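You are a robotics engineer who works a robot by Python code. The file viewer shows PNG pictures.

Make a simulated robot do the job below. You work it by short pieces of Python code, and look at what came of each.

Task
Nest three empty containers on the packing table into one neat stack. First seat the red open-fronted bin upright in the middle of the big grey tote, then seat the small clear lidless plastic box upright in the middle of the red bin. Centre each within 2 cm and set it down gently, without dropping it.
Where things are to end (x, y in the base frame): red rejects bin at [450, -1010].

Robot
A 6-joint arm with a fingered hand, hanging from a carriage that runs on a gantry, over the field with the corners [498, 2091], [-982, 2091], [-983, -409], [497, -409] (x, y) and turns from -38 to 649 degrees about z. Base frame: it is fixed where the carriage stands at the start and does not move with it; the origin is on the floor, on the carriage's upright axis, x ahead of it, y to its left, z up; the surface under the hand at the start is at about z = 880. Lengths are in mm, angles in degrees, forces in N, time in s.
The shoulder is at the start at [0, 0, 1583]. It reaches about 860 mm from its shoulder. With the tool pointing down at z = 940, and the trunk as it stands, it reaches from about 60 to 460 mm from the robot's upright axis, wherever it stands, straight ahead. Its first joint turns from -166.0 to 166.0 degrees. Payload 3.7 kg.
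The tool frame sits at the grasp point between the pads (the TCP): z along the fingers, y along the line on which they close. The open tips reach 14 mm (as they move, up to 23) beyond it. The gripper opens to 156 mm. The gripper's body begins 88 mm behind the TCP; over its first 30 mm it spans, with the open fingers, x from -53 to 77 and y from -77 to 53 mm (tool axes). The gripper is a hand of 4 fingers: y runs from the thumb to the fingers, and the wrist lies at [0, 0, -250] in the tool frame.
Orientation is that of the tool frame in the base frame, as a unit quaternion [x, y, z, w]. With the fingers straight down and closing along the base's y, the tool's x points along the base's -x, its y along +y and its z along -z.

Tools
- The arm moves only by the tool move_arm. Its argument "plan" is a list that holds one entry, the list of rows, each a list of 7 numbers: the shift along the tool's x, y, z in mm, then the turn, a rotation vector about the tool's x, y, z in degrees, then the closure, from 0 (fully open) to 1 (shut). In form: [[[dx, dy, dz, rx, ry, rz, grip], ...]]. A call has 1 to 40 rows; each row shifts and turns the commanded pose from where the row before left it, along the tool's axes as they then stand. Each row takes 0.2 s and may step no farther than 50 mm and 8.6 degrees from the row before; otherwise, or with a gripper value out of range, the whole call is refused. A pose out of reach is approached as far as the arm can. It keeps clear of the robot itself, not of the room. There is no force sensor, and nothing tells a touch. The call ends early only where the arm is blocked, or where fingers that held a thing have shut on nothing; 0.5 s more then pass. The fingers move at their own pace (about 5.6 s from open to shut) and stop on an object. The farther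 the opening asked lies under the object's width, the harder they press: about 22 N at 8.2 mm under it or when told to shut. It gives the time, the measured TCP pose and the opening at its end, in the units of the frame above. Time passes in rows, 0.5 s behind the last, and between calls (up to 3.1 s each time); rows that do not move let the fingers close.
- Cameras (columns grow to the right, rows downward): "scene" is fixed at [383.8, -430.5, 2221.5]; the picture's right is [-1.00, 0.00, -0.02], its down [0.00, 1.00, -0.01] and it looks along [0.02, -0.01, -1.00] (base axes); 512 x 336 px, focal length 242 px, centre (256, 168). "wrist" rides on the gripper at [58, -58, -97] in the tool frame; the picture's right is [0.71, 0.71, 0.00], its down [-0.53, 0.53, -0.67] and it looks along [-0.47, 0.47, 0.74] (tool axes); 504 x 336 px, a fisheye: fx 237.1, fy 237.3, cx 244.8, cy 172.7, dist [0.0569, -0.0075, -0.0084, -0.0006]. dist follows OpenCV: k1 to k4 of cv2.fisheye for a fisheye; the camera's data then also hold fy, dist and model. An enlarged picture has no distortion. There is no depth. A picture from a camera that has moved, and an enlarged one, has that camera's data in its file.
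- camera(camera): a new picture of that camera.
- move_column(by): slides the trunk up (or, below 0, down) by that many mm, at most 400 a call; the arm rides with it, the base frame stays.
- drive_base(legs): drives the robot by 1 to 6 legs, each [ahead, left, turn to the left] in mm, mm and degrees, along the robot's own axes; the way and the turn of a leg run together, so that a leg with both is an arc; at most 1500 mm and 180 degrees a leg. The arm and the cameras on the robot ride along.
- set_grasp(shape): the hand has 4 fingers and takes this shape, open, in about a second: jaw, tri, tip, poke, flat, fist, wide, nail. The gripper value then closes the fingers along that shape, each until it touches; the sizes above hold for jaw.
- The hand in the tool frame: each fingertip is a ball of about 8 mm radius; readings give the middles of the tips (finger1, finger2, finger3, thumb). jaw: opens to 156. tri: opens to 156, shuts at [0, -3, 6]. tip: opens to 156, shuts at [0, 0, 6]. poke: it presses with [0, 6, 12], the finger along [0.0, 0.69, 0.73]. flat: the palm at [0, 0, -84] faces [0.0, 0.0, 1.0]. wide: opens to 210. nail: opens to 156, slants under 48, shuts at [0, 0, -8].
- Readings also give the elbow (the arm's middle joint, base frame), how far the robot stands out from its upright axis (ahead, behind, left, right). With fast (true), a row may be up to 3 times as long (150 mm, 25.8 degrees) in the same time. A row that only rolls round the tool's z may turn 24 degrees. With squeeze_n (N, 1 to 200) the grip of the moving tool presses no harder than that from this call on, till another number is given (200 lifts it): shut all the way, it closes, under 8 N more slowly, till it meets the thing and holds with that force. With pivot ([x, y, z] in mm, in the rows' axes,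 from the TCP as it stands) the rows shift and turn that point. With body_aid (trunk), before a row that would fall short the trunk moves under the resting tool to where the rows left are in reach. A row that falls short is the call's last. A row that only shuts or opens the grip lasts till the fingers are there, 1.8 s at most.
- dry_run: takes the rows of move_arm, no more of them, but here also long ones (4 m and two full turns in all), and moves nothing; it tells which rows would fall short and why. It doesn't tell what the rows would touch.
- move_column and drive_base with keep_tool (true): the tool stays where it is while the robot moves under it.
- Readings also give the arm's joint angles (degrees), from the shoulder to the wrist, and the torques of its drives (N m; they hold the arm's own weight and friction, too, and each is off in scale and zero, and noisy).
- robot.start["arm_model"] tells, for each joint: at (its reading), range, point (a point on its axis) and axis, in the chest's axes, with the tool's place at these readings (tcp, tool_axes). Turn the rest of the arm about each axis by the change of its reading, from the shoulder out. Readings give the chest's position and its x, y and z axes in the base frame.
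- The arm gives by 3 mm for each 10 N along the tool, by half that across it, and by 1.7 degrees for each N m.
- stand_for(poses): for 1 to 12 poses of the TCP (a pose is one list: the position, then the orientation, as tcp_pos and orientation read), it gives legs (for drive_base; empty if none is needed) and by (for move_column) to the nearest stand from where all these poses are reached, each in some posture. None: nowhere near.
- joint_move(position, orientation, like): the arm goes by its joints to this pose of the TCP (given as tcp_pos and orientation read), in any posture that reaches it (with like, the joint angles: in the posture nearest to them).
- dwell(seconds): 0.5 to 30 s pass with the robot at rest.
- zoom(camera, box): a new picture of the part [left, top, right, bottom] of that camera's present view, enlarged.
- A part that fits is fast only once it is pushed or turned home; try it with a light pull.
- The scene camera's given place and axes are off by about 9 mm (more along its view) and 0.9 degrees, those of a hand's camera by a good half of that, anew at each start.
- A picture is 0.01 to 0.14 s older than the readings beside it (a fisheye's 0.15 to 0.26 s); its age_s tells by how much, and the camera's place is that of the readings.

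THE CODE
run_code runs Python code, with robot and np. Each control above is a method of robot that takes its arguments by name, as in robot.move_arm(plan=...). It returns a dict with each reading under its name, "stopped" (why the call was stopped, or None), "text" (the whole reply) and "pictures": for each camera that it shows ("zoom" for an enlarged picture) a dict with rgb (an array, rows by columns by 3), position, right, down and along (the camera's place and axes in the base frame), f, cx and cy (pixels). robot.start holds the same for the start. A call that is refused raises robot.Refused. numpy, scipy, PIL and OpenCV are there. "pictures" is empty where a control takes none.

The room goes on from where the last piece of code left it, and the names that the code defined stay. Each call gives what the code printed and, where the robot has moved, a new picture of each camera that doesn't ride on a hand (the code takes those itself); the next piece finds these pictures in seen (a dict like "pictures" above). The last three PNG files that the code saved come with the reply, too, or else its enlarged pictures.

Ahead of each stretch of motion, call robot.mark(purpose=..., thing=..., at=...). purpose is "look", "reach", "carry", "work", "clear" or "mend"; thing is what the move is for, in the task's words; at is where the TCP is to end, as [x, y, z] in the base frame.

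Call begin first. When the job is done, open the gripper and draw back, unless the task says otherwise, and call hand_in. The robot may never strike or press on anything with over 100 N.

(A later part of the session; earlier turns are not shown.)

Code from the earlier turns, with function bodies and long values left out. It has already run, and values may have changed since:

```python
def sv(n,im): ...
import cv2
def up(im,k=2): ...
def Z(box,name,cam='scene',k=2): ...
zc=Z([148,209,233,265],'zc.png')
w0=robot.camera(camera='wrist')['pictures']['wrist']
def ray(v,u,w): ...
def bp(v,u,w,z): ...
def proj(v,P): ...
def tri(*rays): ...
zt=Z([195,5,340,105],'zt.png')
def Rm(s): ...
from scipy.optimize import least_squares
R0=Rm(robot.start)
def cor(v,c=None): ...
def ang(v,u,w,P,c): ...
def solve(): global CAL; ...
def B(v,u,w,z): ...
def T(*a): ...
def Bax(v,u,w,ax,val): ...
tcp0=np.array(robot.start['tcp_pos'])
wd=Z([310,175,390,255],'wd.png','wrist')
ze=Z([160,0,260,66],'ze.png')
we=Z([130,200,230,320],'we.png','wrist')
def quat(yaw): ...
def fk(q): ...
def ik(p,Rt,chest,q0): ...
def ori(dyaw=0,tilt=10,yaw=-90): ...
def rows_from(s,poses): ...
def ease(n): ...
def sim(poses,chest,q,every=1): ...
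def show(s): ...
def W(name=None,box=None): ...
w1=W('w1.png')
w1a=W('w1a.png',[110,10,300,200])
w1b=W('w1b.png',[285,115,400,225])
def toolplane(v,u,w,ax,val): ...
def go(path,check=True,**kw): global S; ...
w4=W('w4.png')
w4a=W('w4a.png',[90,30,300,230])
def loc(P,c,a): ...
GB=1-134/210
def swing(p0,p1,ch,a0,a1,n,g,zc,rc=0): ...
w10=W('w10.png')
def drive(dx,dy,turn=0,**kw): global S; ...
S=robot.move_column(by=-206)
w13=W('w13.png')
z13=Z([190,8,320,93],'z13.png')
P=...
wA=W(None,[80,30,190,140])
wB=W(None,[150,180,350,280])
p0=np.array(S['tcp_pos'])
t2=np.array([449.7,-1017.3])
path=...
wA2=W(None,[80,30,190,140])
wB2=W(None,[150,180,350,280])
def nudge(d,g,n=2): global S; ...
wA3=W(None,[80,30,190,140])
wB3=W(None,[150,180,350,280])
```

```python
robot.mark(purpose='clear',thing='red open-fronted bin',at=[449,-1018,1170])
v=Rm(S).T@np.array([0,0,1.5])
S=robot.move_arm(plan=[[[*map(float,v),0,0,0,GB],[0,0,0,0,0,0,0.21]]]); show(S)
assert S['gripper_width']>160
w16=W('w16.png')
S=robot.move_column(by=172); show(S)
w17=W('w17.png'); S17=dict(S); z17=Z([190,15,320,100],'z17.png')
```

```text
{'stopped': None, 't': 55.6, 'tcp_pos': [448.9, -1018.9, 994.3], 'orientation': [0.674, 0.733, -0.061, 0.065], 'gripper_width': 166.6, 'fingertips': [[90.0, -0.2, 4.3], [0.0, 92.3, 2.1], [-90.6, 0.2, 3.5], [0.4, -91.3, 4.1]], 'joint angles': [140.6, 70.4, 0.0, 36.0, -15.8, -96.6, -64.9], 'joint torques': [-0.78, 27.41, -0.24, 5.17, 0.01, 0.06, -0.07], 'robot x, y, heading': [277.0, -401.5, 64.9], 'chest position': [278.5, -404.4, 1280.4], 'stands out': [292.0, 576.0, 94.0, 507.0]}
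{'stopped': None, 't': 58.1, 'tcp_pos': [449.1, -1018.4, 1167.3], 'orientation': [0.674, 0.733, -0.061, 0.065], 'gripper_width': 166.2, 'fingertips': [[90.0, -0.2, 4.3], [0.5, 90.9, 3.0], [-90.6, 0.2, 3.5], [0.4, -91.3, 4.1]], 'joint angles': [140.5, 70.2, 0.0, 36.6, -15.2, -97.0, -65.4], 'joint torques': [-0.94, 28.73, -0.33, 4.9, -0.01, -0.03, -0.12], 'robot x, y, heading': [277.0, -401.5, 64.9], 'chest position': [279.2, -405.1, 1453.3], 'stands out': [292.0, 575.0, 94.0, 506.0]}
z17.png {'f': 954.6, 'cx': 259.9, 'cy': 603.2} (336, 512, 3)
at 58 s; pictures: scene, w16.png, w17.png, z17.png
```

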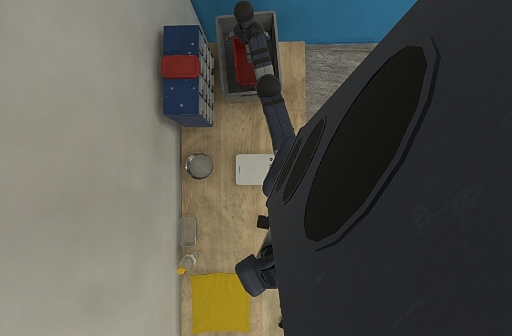

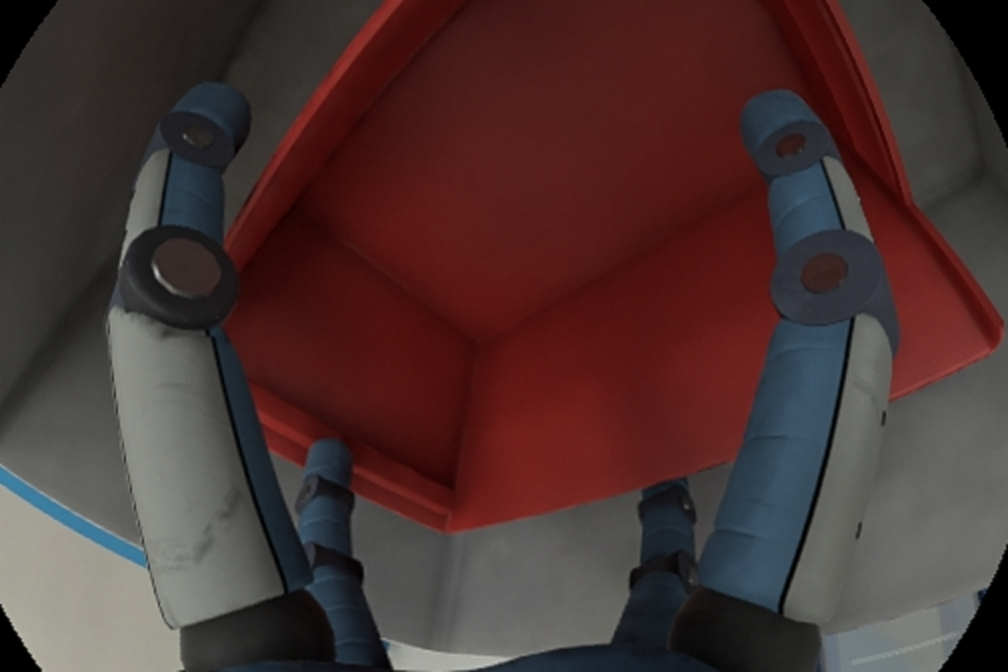

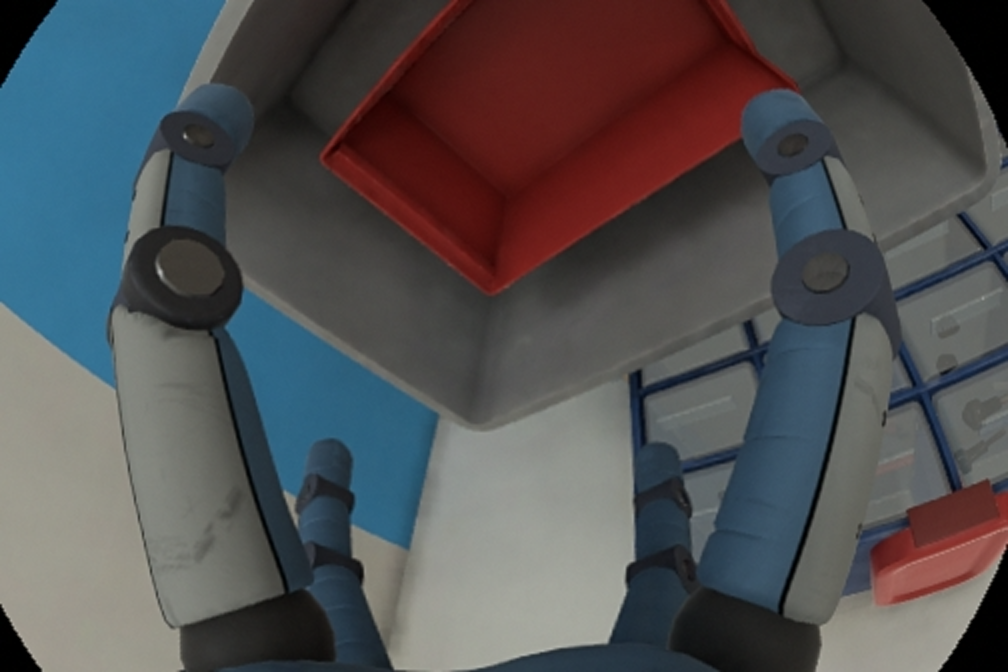

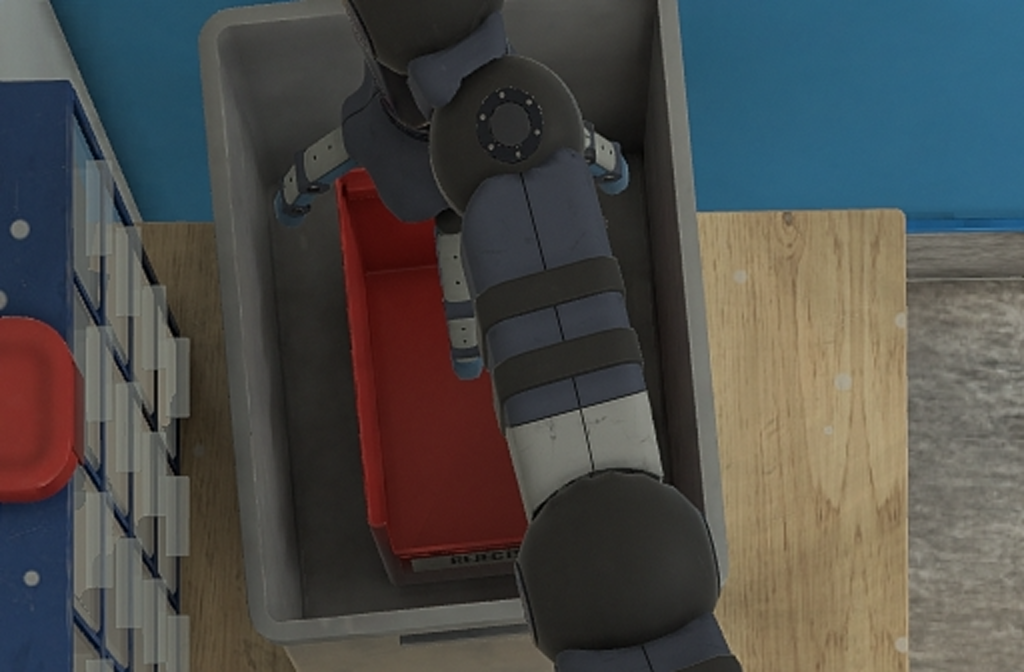

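```python
w17a=W('w17a.png',[170,200,260,300]); w17b=W('w17b.png',[140,0,420,180])
print('corner',T((w17,409,549),(w13,392,600)))
o1,d1=ray(cor(ze),308/2,0); 
for v,u,w in [(w17,409,549),(w17,440,414),(w13,392,600),(w10,381,503)]:
    o2,d2=ray(cor(v),u/2,w/2); t=np.linalg.solve(np.c_[d1[:2],-d2[:2]],(o2-o1)[:2]); print(o2+d2*t[1])
f=B(wd,273,243,0); print('skirt',f, B(wd,635,583,0)); tp_=Bax(wd,222,267,0,f[0]); print(tp_,B(wd,211,273,tp_[2]))
print('blue skirting',B(zt,800,303,0),B(zt,1000,298,0),d1[0]/d1[1])
print('table edge',B(we,500,0,880.5),B(we,1007,281,880.5),B(zc,403,50,880.5),B(w1b,0,735,880.5),B(w1b,950,350,880.5))
# wall rectification
def rect(v,x,ys,zs):
    v=cor(v); Y,Zz=np.meshgrid(ys,zs); Q=np.stack([np.full_like(Y,x),Y,Zz],-1)-v['position']
    c=np.stack([Q@v['right'],Q@v['down'],Q@v['along']],-1)
    if v.get('model')=='fisheye':
        r=np.hypot(c[...,0],c[...,1]); th=np.arctan2(r,c[...,2]); k=v['dist']; rd=th*(1+k[0]*th**2+k[1]*th**4+k[2]*th**6+k[3]*th**8)
        U=v['cx']+v['f']*rd*c[...,0]/r; V=v['cy']+v['fy']*rd*c[...,1]/r
    else: U=v['cx']+v['f']*c[...,0]/c[...,2]; V=v['cy']+v['f']*c[...,1]/c[...,2]
    return cv2.remap(v['rgb'].astype(np.float32).mean(2),(U-.5).astype(np.float32),(V-.5).astype(np.float32),cv2.INTER_LINEAR)
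ys=np.arange(-500,300,2.);zs=np.arange(1250,870,-2.)
ims=[rect(v,855,ys,zs) for v in (w0,w1,w4,robot.start['pictures']['scene'])]
ims=[np.clip(128+25*(cv2.GaussianBlur(i,(0,0),2)-cv2.GaussianBlur(i,(0,0),10)),0,255).astype(np.uint8) for i in ims]
sv('wall.png',np.vstack([np.hstack(ims[:2]),np.hstack(ims[2:])]))
```

```text
corner (array([ 1161.1, -1957. ,   914.1]), [2.8, 2.8])
[  862.8 -1568.4  1043.8]
[  861.9 -1566.1   776.1]
[  861.6 -1565.5   988.3]
[  871.7 -1589.3   896.1]
skirt [ 842.8 1571.5    0. ] [ 841.8 2216.5    0. ]
[ 842.8 1435.9  113.1] [ 851.9 1436.1  113.1]
blue skirting [  -59.  -1537.5     0. ] [ -330.2 -1539.3     0. ] -0.4214392230013559
table edge [838.5 264.6 880.5] [838.2 524.8 880.5] [ 840.4 -193.1  880.5] [ 837.4 -263.6  880.5] [838.1  -3.5 880.5]
at 58 s; pictures: w17a.png, w17b.png, wall.png
```

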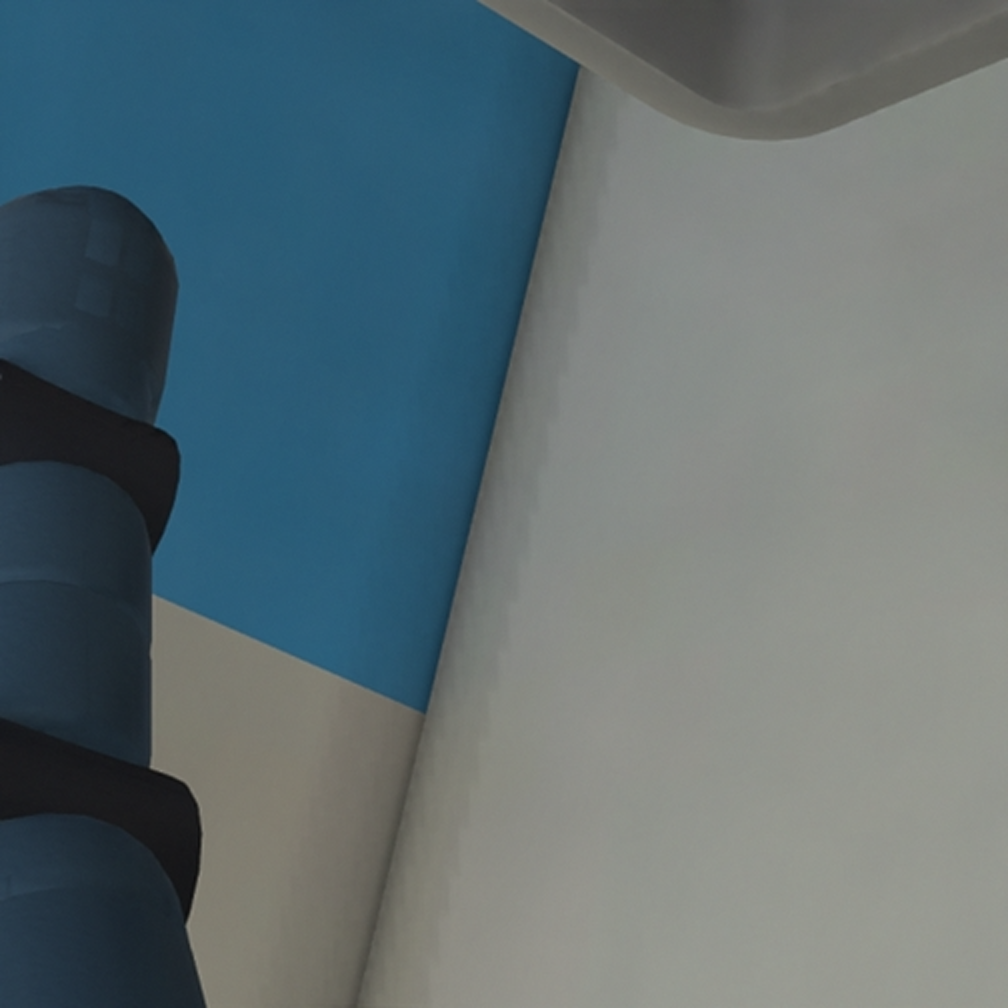

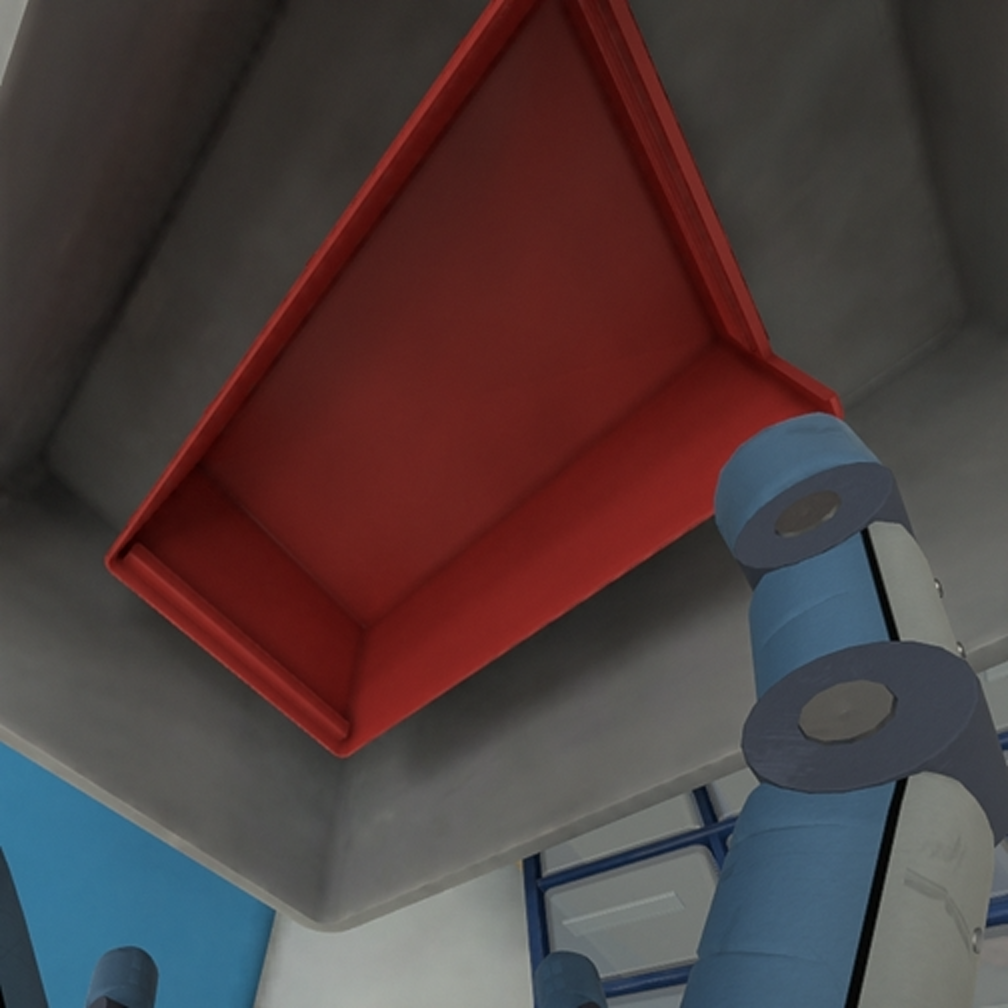

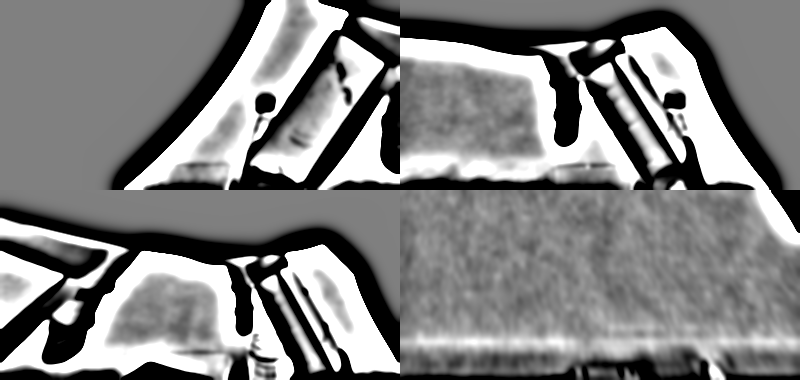

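```python
P=[B(w17b,u,w,1009.5) for u,w in [(103,564),(343,760),(846,421)]]; print('bin',P,(P[0]+P[2])/2)
robot.mark(purpose='reach',thing='small clear lidless plastic box',at=[785,-103,941])
S=robot.set_grasp(shape='jaw')
drive(297-S['chest position'][0],-95-S['chest position'][1])
ch=np.array(S['chest position']); p0=np.array(S['tcp_pos'])
GO=1-102/156
path=swing(p0,np.array([772,-103,992.]),ch,4.8,0,24,GO,-3,-14)
qq=np.array(S['joint angles'])-[S['robot x, y, heading'][2],0,0,0,0,0,0]
sim(path,ch,qq,2)
assert max(p[0][0] for p in path)<774
go(path)
w18=W('w18.png'); w18a=W('w18a.png',[130,10,370,230]); z18=Z([148,209,233,265],'z18.png')
```

```text
bin [array([  387.7, -1132.8,  1009.5]), array([  535.2, -1119. ,  1009.5]), array([ 511.6, -888.1, 1009.5])] [  449.6 -1010.4  1009.5]
{'stopped': None, 't': 61.3, 'tcp_pos': [465.2, -708.6, 1165.8], 'orientation': [0.677, 0.731, -0.061, 0.065], 'gripper_width': 155.6, 'fingertips': [[85.9, 0.1, 6.6], [0.0, 86.0, 6.3], [-86.2, 0.3, 6.6], [-0.2, -85.8, 6.9]], 'joint angles': [140.5, 70.3, 0.0, 36.3, -15.3, -96.9, -65.3], 'joint torques': [-0.98, 28.79, -0.15, 4.58, 0.19, 0.05, -0.06], 'robot x, y, heading': [298.4, -92.4, 64.8], 'chest position': [298.6, -93.1, 1451.5], 'stands out': [292.0, 572.0, 94.0, 501.0]}
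0 [ 468.9 -706.4 1164.9] [ 75.4  70.2   0.   36.5 -14.  -97.  -66.5] 0.0
2 [ 496.  -689.6 1157.8] [  72.3   66.7    0.    42.8  -13.1 -100.   -64.2] 0.0
4 [ 542.4 -656.3 1145.1] [  66.9   61.9    0.    50.8  -13.8 -103.6  -58. ] 0.0
6 [ 598.6 -606.7 1128.1] [  59.7   56.7    0.    58.5  -15.5 -106.8  -49. ] 0.0
8 [ 655.3 -542.3 1108.2] [  51.3   51.7    0.    64.9  -17.8 -109.3  -38.2] 0.0
10 [ 704.8 -466.9 1086.8] [  42.    47.1    0.    69.8  -20.1 -111.   -26.3] 0.0
12 [ 742.2 -386.  1065.1] [  32.6   43.2    0.    73.   -22.4 -112.   -14.2] 0.0
14 [ 765.7 -306.  1044.4] [  23.5   40.     0.    74.8  -24.4 -112.4   -2.6] 0.0
16 [ 776.6 -233.2 1025.8] [  15.2   37.5    0.    75.5  -26.1 -112.3    7.9] 0.0
18 [ 778.3 -173.  1010.3] [   8.4   35.8    0.    75.4  -27.4 -111.9   16.7] 0.0
20 [ 775.5 -129.5  999. ] [   3.3   34.7    0.    75.   -28.4 -111.4   23.1] 0.0
22 [ 772.5 -106.1  992.8] [   0.6   34.1    0.    74.6  -28.9 -111.1   26.6] 0.0
23 [ 772. -103.  992.] [   0.2   34.     0.    74.6  -29.  -111.    27.1] 0.0
Traceback (most recent call last):
  File "code37", line 10, in <module>
    assert max(p[0][0] for p in path)<774
           ^^^^^^^^^^^^^^^^^^^^^^^^^^^^^^
AssertionError
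at 61 s; pictures: scene
```

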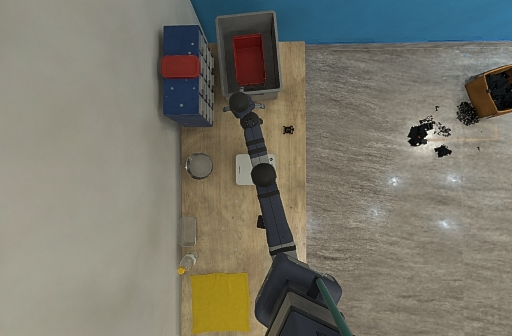

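```python
zbin=Z([190,15,320,100],'zbin.png')
path=swing(p0,np.array([772,-103,992.]),ch,4.8,0,24,GO,-12,-30)
sim(path,ch,qq,3)
assert max(p[0][0] for p in path)<775
go(path)
w18=W('w18.png'); w18a=W('w18a.png',[130,10,370,230]); z18=Z([148,209,233,265],'z18.png')
```

```text
zbin.png {'f': 954.6, 'cx': 259.9, 'cy': 603.2} (336, 512, 3)
0 [ 468.8 -706.1 1164.7] [ 75.4  70.    0.   36.9 -13.7 -97.2 -66.7] 0.0
3 [ 515.8 -670.9 1149.6] [  69.7   62.8    0.    49.6  -12.1 -103.1  -62.6] 0.0
6 [ 593.3 -597.6 1122.2] [  59.5   53.9    0.    63.2  -14.1 -108.7  -50.4] 0.0
9 [ 671.1 -494.7 1089.2] [  46.5   45.8    0.    72.9  -17.5 -112.1  -33.7] 0.0
12 [ 729.1 -377.3 1056.2] [  32.4   39.7    0.    77.9  -21.2 -113.4  -15.3] 0.0
15 [ 761.  -264.1 1027.8] [  19.1   36.     0.    78.8  -24.4 -113.2    2.1] 0.0
18 [ 772.  -172.  1006.7] [   8.3   34.4    0.    77.2  -27.  -112.2   16.3] 0.0
21 [ 772.5 -115.   994.5] [   1.6   34.     0.    75.1  -28.6 -111.3   25.2] 0.0
23 [ 772. -103.  992.] [   0.2   34.     0.    74.6  -29.  -111.    27.1] 0.0
{'stopped': None, 't': 66.5, 'tcp_pos': [769.1, -101.3, 991.3], 'orientation': [0.703, 0.705, -0.06, 0.064], 'gripper_width': 102.1, 'fingertips': [[58.3, -0.4, 6.2], [0.3, 59.2, 7.2], [-59.2, 0.2, 5.4], [0.0, -59.4, 6.5]], 'joint angles': [64.7, 33.3, 0.0, 75.6, -29.0, -111.2, 27.1], 'joint torques': [-0.37, 19.51, -0.08, 5.22, 0.2, -0.1, -0.08], 'robot x, y, heading': [301.9, -90.1, 64.7], 'chest position': [299.1, -92.4, 1452.8], 'stands out': [292.0, 94.0, 94.0, 505.0]}
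z18.png {'f': 1454.3, 'cx': 649.0, 'cy': -246.0} (336, 512, 3)
at 67 s; pictures: scene, w18.png, w18a.png, z18.png
```

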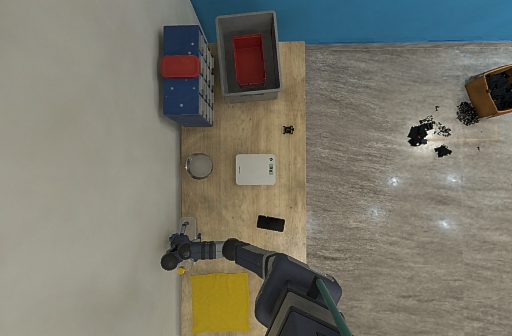

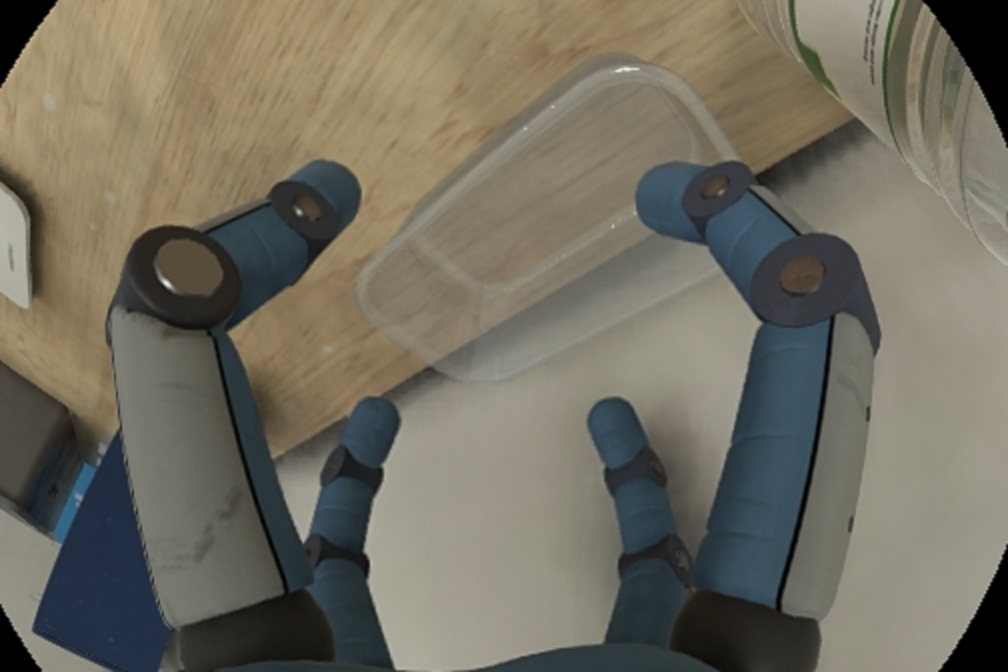

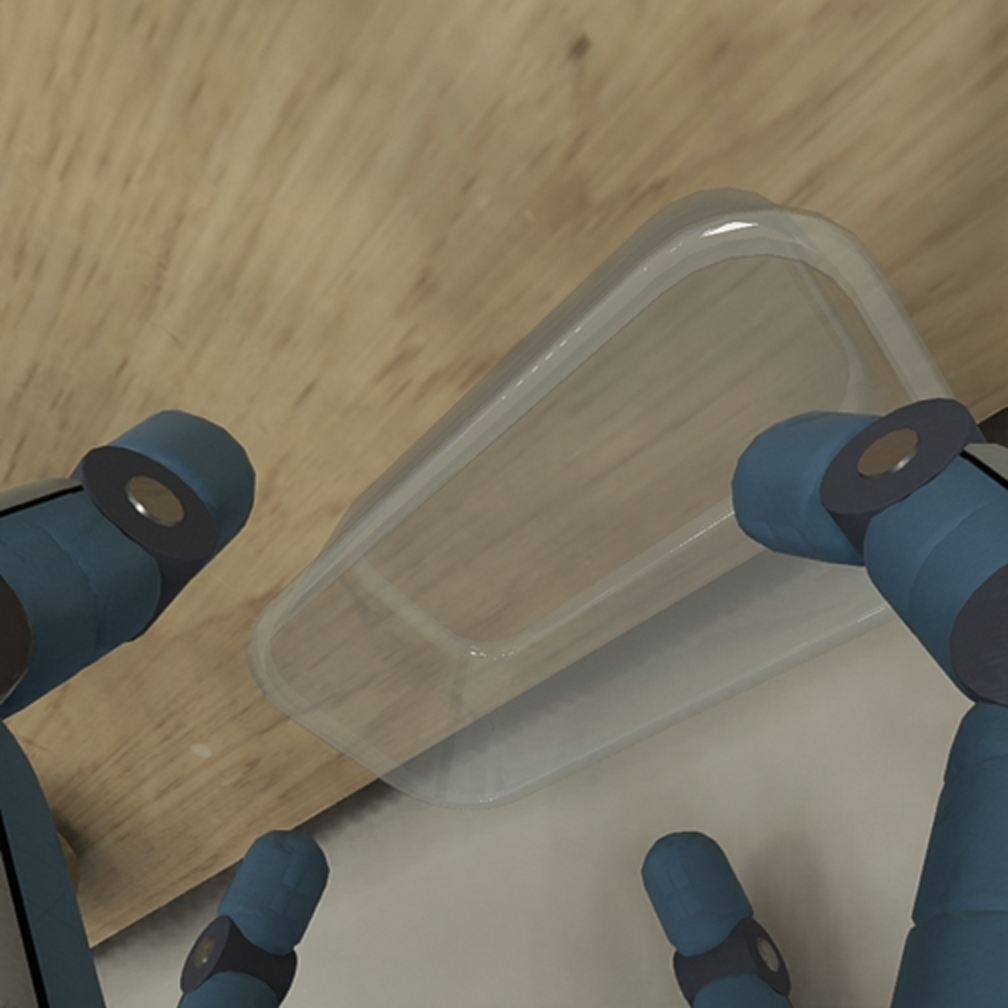

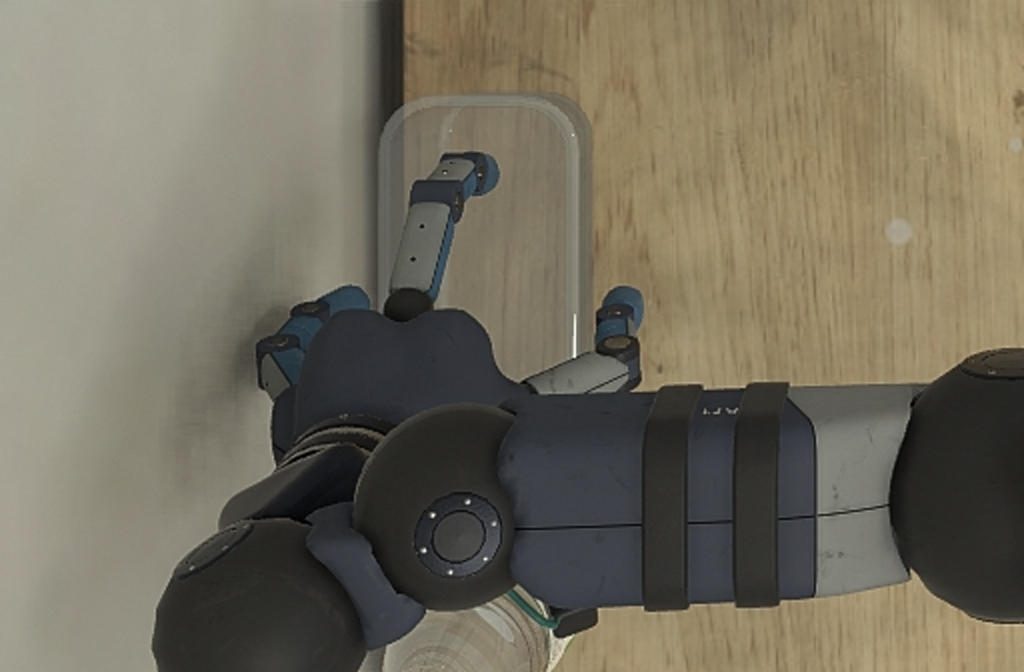

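```python
def sdr(P,cx,cy,a,hx,hy,r):
    q=np.abs(loc(P,[cx,cy],a)[:2])-[hx-r,hy-r]
    return np.linalg.norm(np.maximum(q,0))+min(q.max(),0)-r
rimpts=[(w18a,u,w) for u,w in [(247,655),(275,708),(330,745),(385,783),(450,806),(510,802),(600,762),(750,690),(890,620),(945,392),(900,310),(855,237),(815,213),(265,605),(315,557)]]
rimpts+=[(zc,u,w) for u,w in [(378,200),(378,350),(583,200),(582,330),(480,94),(480,458),(396,112),(396,440),(564,440)]]
rimpts+=[(w1b,u,w) for u,w in [(560,700),(125,726),(835,430),(260,785),(885,520),(820,600),(60,645),(400,751)]]
so=least_squares(lambda x:[sdr(B(v,u,w,x[6]),*x[:6]) for v,u,w in rimpts],[785,-103,0,46,81,27,940]); print(so.x,so.fun)
so2=least_squares(lambda x:[sdr(B(v,u,w,x[2]),x[0],x[1],*so.x[2:6]) for v,u,w in rimpts[:15]],[785,-103,940]); print(so2.x,so2.fun)
tcp=np.array(S['tcp_pos']);Rt=Rm(S)
print('thumb dist',toolplane(w18,306,209,0,9),'mid',toolplane(w18,189,268,0,9))
print('edge',B(w18a,92,947,880.5),B(w18,855,120,880.5))
print(tcp,np.array(S['chest position']))
sim([(np.array([785,-103,z]),ori(0,10,-45),0) for z in (990,975,960,950)],S['chest position'],np.array(S['joint angles'])-[65,0,0,0,0,0,45])
```

```text
[ 786.3 -104.6    0.3   45.4   80.4   29.   940.3] [-0.7  1.3  1.   1.6  1.7  1.3  1.9  2.3  1.8 -2.4 -2.1 -1.5 -1.4 -1.9
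 -1.9 -0.4 -0.1  1.9  1.1 -1.   2.  -0.5  2.2  2.6 -1.3 -1.9  1.8 -3.6
  0.7 -2.5  0.5 -2.8]
[ 788.2 -106.1  940.1] [-0.2  0.4 -0.3  0.3 -0.4 -0.6  0.3  0.6  0.2 -0.8 -0.6  0.5  0.9 -0.2
 -0.1]
thumb dist [  9.  -58.8 -20.4] mid [  9.  -67.6 -49.7]
edge [ 841.5 -549.   880.5] [843.5  31.  880.5]
[ 769.1 -101.3  991.3] [ 299.1  -92.4 1452.8]
0 [ 785 -103  990] [   0.9   36.9    0.    68.7  -33.6 -108.3  -13.7] 0.0
1 [ 785 -103  975] [   1.9   37.8    0.    63.9  -41.9 -105.1   -6. ] 0.0
2 [ 785 -103  960] [   3.6   40.2    0.    56.6  -57.7 -101.5    8.5] 3.9
3 [ 785 -103  950] [   3.9   39.1    0.    57.6  -57.3 -100.9    7.9] 10.2
at 67 s; pictures: none, as the robot has not moved
```

```python
tp=[tcp+Rt@np.array(t) for t in [[59,0,6.3],[0,59,6.3],[-59,0,6.3],[0,-59,6.3]]]
for t,(u,w) in zip(tp[1:],[(349,305),(478,174),(622,305)]): print(t,B(z18,u,w,t[2]))
def balls(v,tp,name):
    im=up(v['rgb']).copy(); v=cor(v)
    for t in tp:
        d=t-v['position']; d/=np.linalg.norm(d); a=np.cross(d,[0,0,1.]); a/=np.linalg.norm(a); b=np.cross(d,a)
        for th in np.linspace(0,2*np.pi,40):
            q=2*proj(v,t+8*(a*np.cos(th)+b*np.sin(th))); cv2.circle(im,(int(q[0]),int(q[1])),1,(255,0,255),-1)
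    sv(name,im)
balls(w18a,tp,'o.png')
print(w18a['position'],tcp+Rt@[58,-58,-97], Rt.T@(w18a['position']-tcp), R0.T@(w0['position']-tcp0), w1['Rt'].T@(w1['position']-[551.3,-64.8,1104.2]))
print('spot',B(w18a,201,751,880.5),B(w1a,779,974,880.5),B(w4a,470,805,880.5))
print('knot',B(w18a,581,46,880.5),B(zc,660,369,880.5))
```

```text
[ 828.1 -102.2  985.4] [ 828.4 -101.7  985.4]
[ 769.3 -160.5  995.4] [ 769.2 -160.3  995.4]
[ 710.1 -102.6  984.8] [ 710.1 -101.9  984.8]
[ 711.6  -28.6 1076.5] [ 710.4  -27.4 1076.4] [ 56.8 -56.8 -96.9] [ 58.2 -59.2 -97.4] [ 59.3 -58.6 -95.9]
spot [ 784.4 -304.8  880.5] [ 779.7 -301.1  880.5] [ 784.8 -306.7  880.5]
knot [722.5 -48.5 880.5] [719.8 -45.  880.5]
at 67 s; pictures: o.png
```

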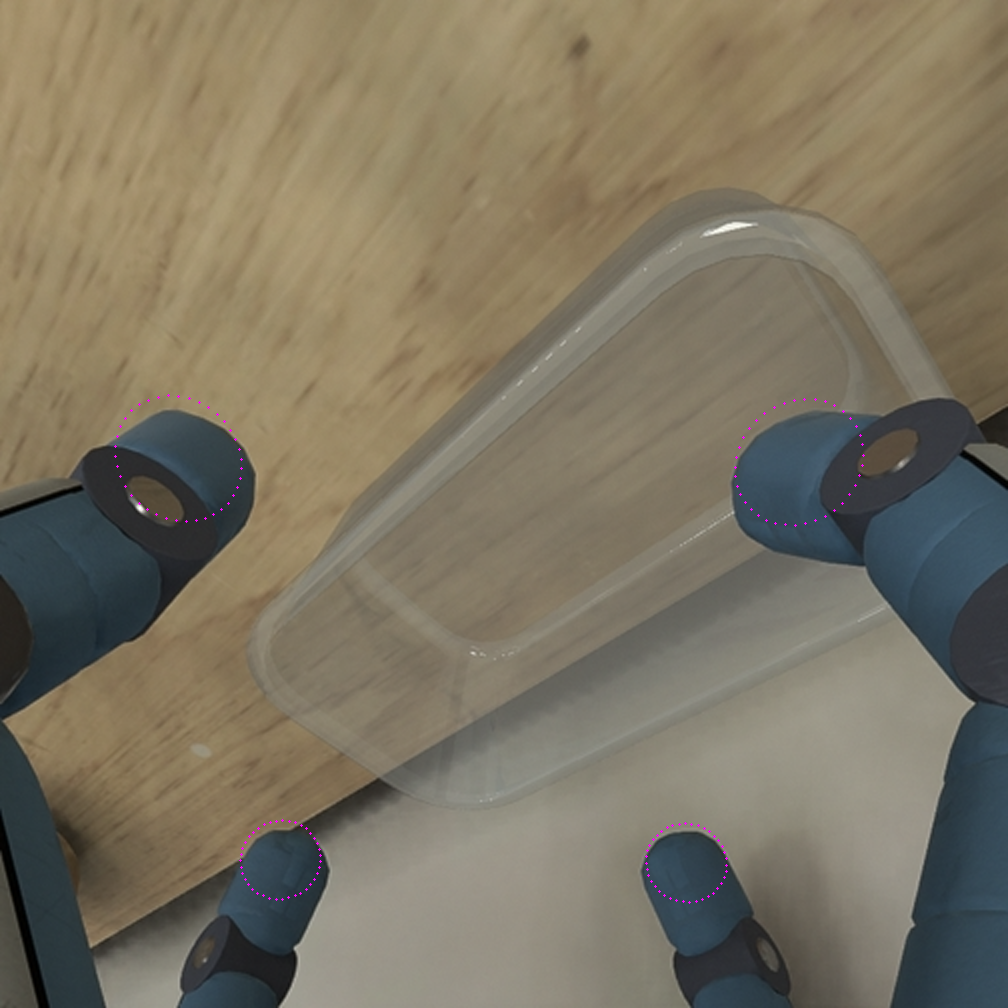

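```python
robot.mark(purpose='reach',thing='small clear lidless plastic box',at=[785,-103,926])
GO=1-147/156
p0=np.array(S['tcp_pos'])
path=[(np.array([p0[0]+(784-p0[0])*t**3,p0[1]+(-104.5-p0[1])*t,p0[2]+(977-p0[2])*t]),ori(0.2,10,-90+45*t),GO) for t in ease(10)]
go(path)
def fixcam(v):
    v['position']=np.array(S['tcp_pos'])+Rm(S)@[58.7,-58.9,-96.7]; return v
def tipsw(): return [np.array(S['tcp_pos'])+Rm(S)@np.array(t) for t in S['fingertips']]
w19=fixcam(W('w19.png')); w19a=fixcam(W('w19a.png',[105,20,395,250])); z19=Z([148,209,233,265],'z19.png')
print(tipsw(),[2*proj(cor(z19),t) for t in tipsw()])
```

```text
{'stopped': None, 't': 68.9, 'tcp_pos': [785.9, -105.2, 978.8], 'orientation': [0.378, 0.922, -0.08, 0.031], 'gripper_width': 147.7, 'fingertips': [[81.8, 0.6, 6.1], [0.1, 81.8, 5.7], [-82.5, 0.4, 5.7], [0.1, -82.2, 6.9]], 'joint angles': [66.5, 37.9, 0.0, 64.4, -39.5, -105.8, -8.9], 'joint torques': [-1.64, 21.6, 0.02, 4.98, 0.06, -0.2, 0.02], 'robot x, y, heading': [301.9, -90.1, 64.7], 'chest position': [299.0, -92.4, 1452.8], 'stands out': [292.0, 94.0, 94.0, 534.0]}
z19.png {'f': 1454.3, 'cx': 649.0, 'cy': -246.0} (336, 512, 3)
[array([728. , -49.2, 963.1]), array([843.2, -48.7, 963. ]), array([ 844.9, -163. ,  982.8]), array([ 728.1, -164. ,  982.2])] [array([594.4, 412.8]), array([333.6, 412.8]), array([313.1, 161.2]), array([581.8, 159. ])]
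at 69 s; pictures: scene, w19.png, w19a.png, z19.png
```

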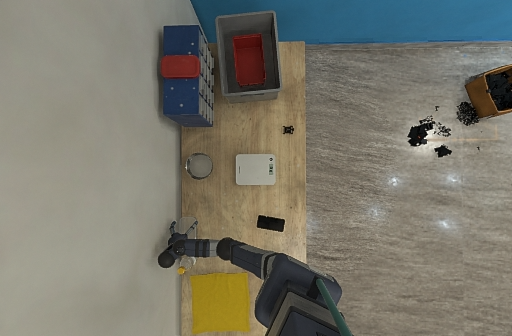

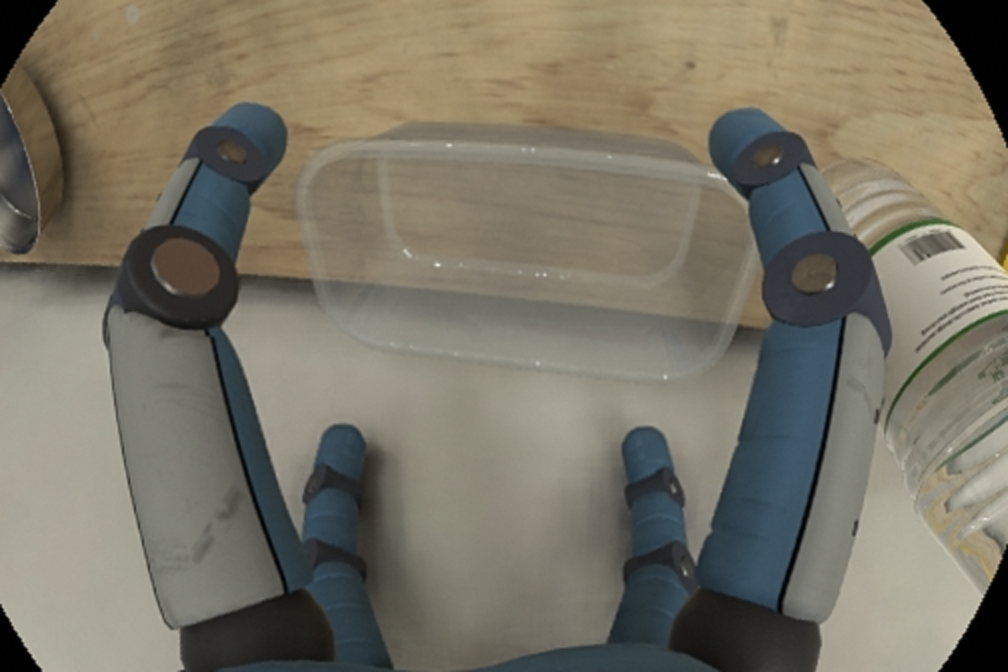

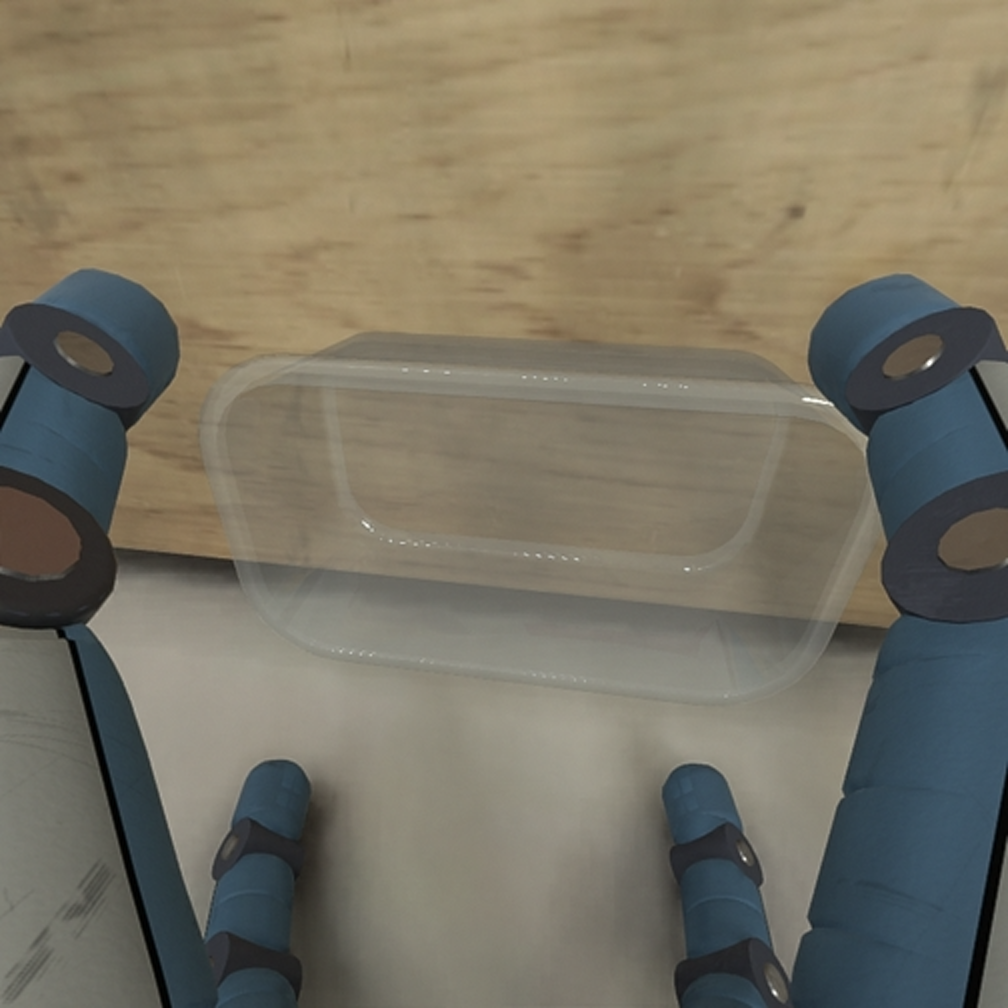

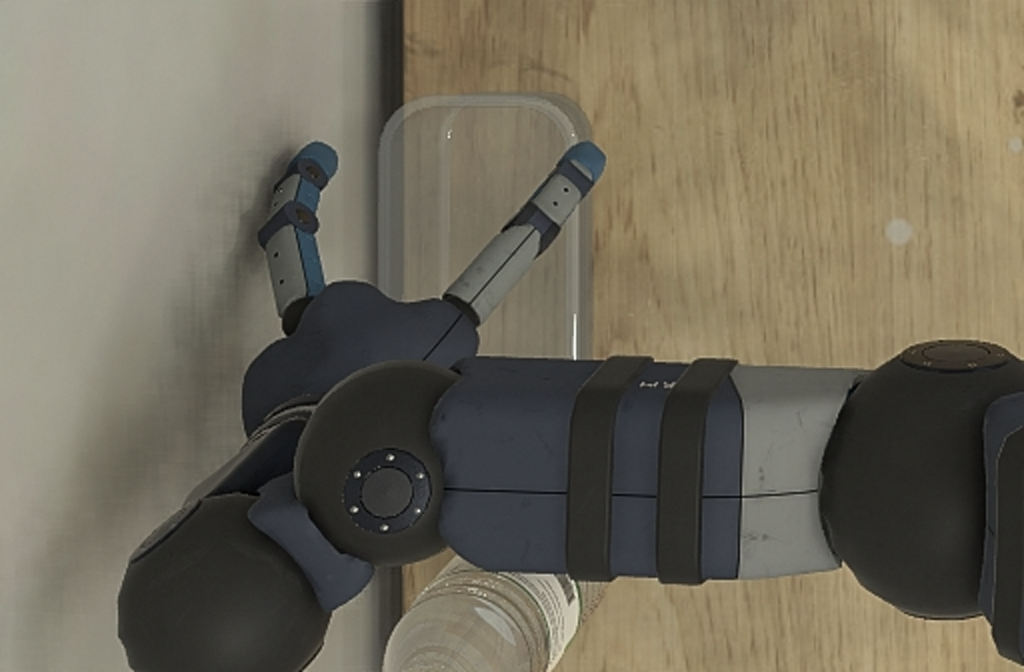

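```python
pts=[(w19a,u,w) for u,w in [(200,435),(222,535),(245,597),(310,652),(450,673),(600,693),(720,705),(800,680),(850,590),(400,360),(700,375),(250,358)]]
so2=least_squares(lambda x:[sdr(B(v,u,w,x[2]),x[0],x[1],x[3],*so.x[3:6]) for v,u,w in pts],[785,-103,940,0]); print(so2.x,so2.fun)
print([sdr(t,so2.x[0],so2.x[1],so2.x[3],*so.x[3:6])-8 for t in tipsw()])
print('knot',B(w19a,795,212,880.5))
```

```text
[ 787.1 -104.5  940.5    0.8] [-0.6  0.6  0.4  0.1 -0.9 -0.3 -0.1  1.2 -0.7 -0.3  0.1 -0.1]
[np.float64(5.234897063470527), np.float64(3.5939950311778546), np.float64(4.384155399944547), np.float64(6.996774300141539)]
knot [720.8 -48.1 880.5]
at 69 s; pictures: none, as the robot has not moved
```

```python
S=robot.move_column(by=-52); show(S)
w20=fixcam(W('w20.png'))
assert S['stopped'] is None and S['tcp_pos'][2]<930.5 and S['joint torques'][1]>18.5
GC=1-127/156
S=robot.move_arm(plan=[[[0,0,0,0,0,0,GC]]*3],squeeze_n=5); show(S)
w21=fixcam(W('w21.png')); z21=Z([148,209,233,265],'z21.png')
```

```text
{'stopped': None, 't': 70.1, 'tcp_pos': [786.7, -103.9, 927.0], 'orientation': [0.379, 0.921, -0.081, 0.031], 'gripper_width': 147.7, 'fingertips': [[81.8, 0.6, 6.1], [0.1, 81.8, 5.7], [-82.5, 0.4, 5.7], [0.1, -82.2, 6.9]], 'joint angles': [66.4, 38.0, 0.0, 64.2, -39.7, -105.7, -8.5], 'joint torques': [-0.34, 20.87, -0.29, 4.81, 0.05, -0.1, -0.04], 'robot x, y, heading': [301.9, -90.1, 64.7], 'chest position': [298.6, -92.8, 1400.7], 'stands out': [292.0, 94.0, 94.0, 534.0]}
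{'stopped': None, 't': 72.0, 'tcp_pos': [786.5, -104.1, 926.6], 'orientation': [0.379, 0.921, -0.082, 0.03], 'gripper_width': 125.5, 'fingertips': [[69.9, -0.8, 7.4], [-0.5, 69.4, 5.8], [-70.4, 0.3, 6.1], [0.1, -73.7, 6.4]], 'joint angles': [66.5, 38.0, 0.0, 64.1, -39.8, -105.7, -8.4], 'joint torques': [-0.46, 20.71, -0.14, 5.29, 0.13, -0.15, -0.06], 'robot x, y, heading': [301.9, -90.1, 64.7], 'chest position': [298.6, -92.8, 1400.7], 'stands out': [292.0, 94.0, 94.0, 529.0]}
z21.png {'f': 1454.3, 'cx': 649.0, 'cy': -246.0} (336, 512, 3)
at 72 s; pictures: scene, w20.png, w21.png, z21.png
```

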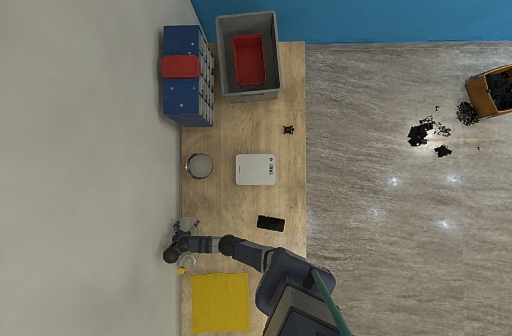

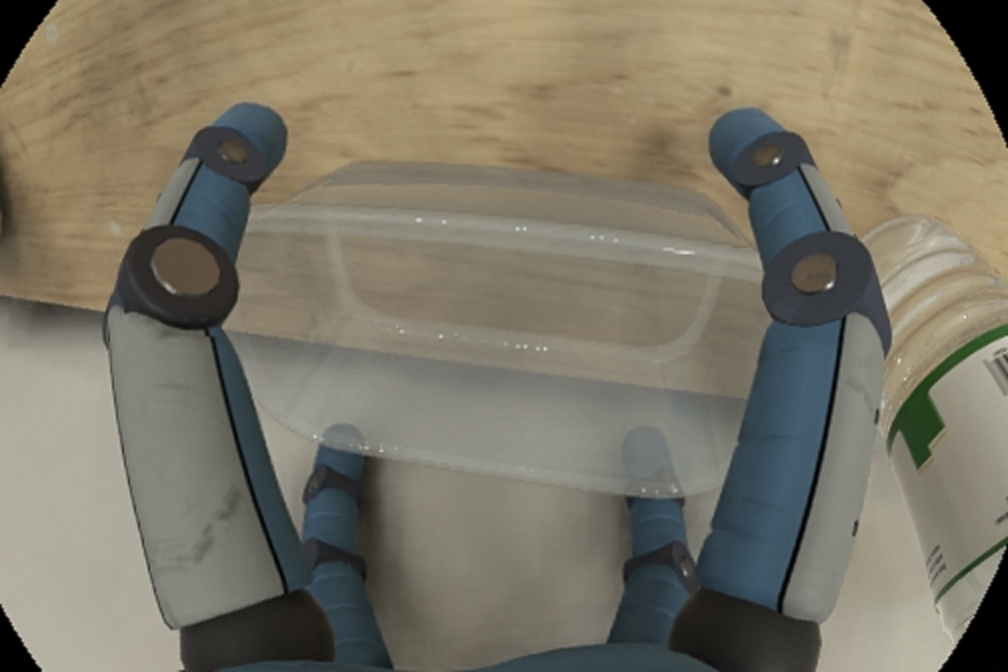

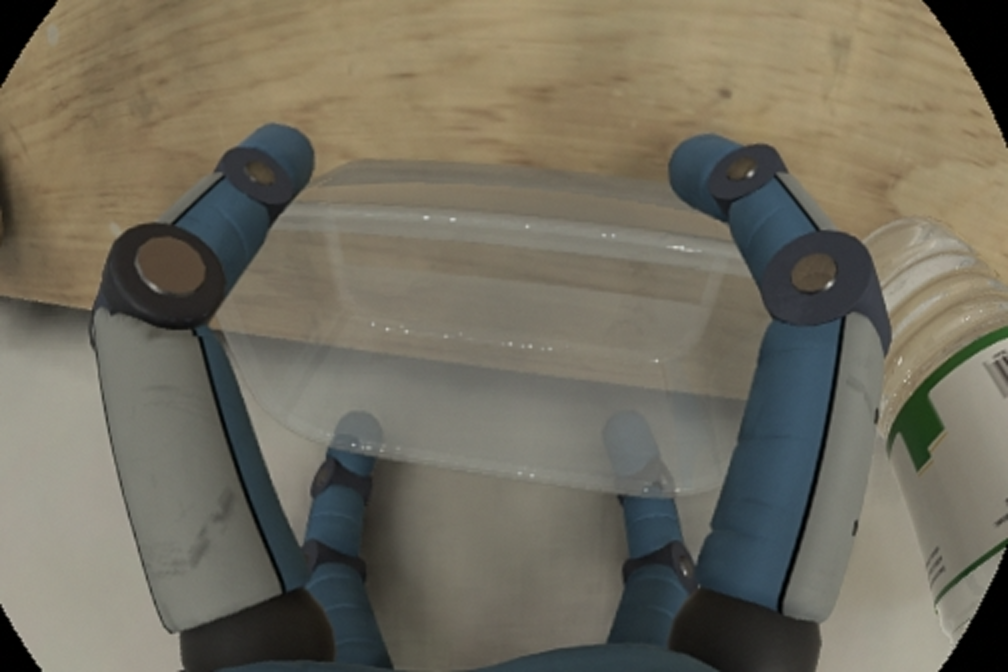

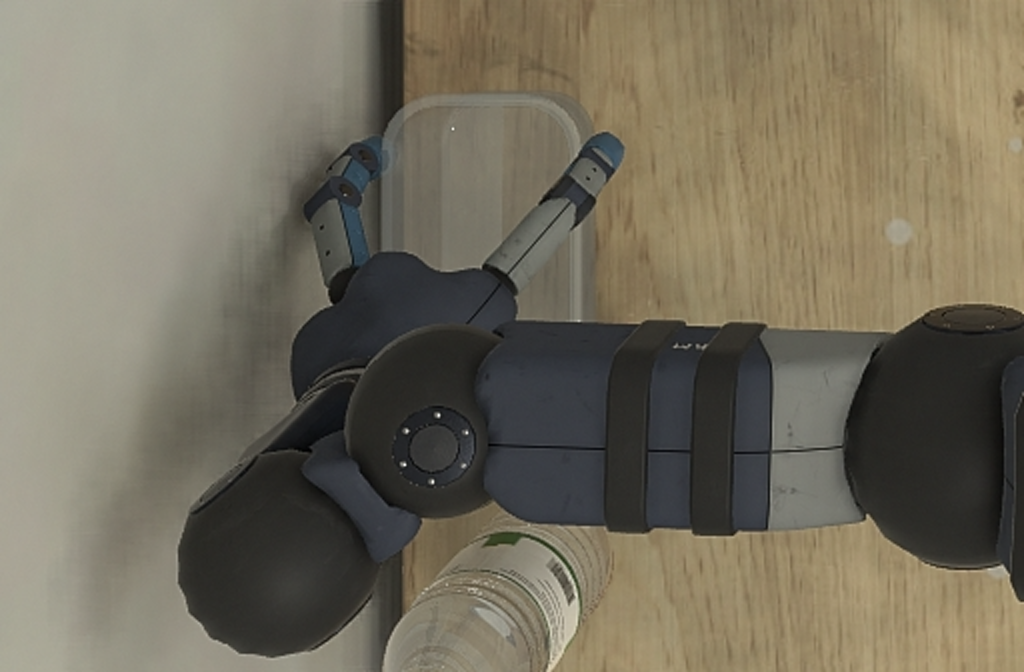

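```python
GC=1-118/156
S=robot.move_arm(plan=[[[0,0,0,0,0,0,GC]]*2]); show(S)
S=robot.dwell(seconds=0.5); print(S['t'],S['gripper_width'],S['fingertips'],S['tcp_pos'],S['joint torques'])
w22=fixcam(W('w22.png')); w22a=fixcam(W('w22a.png',[90,50,410,280])); z22=Z([148,209,233,265],'z22.png')
```

```text
{'stopped': None, 't': 72.9, 'tcp_pos': [786.3, -104.1, 926.5], 'orientation': [0.379, 0.921, -0.082, 0.03], 'gripper_width': 121.5, 'fingertips': [[66.2, -1.2, 5.8], [-1.8, 67.0, 5.7], [-70.5, 1.5, 7.5], [0.0, -71.4, 6.3]], 'joint angles': [66.5, 38.0, 0.0, 64.1, -39.8, -105.7, -8.3], 'joint torques': [-0.56, 21.26, -0.07, 5.17, -0.05, -0.13, -0.03], 'robot x, y, heading': [301.9, -90.1, 64.7], 'chest position': [298.6, -92.8, 1400.7], 'stands out': [292.0, 94.0, 94.0, 528.0]}
73.4 121.9 [[66.8, -0.8, 7.4], [-1.8, 67.0, 5.7], [-69.0, 0.0, 6.4], [0.0, -71.4, 6.3]] [786.4, -104.1, 926.6] [-0.74, 21.52, 0.16, 4.7, 0.16, -0.23, -0.06]
z22.png {'f': 1454.3, 'cx': 649.0, 'cy': -246.0} (336, 512, 3)
at 73 s; pictures: scene, w22.png, w22a.png, z22.png
```

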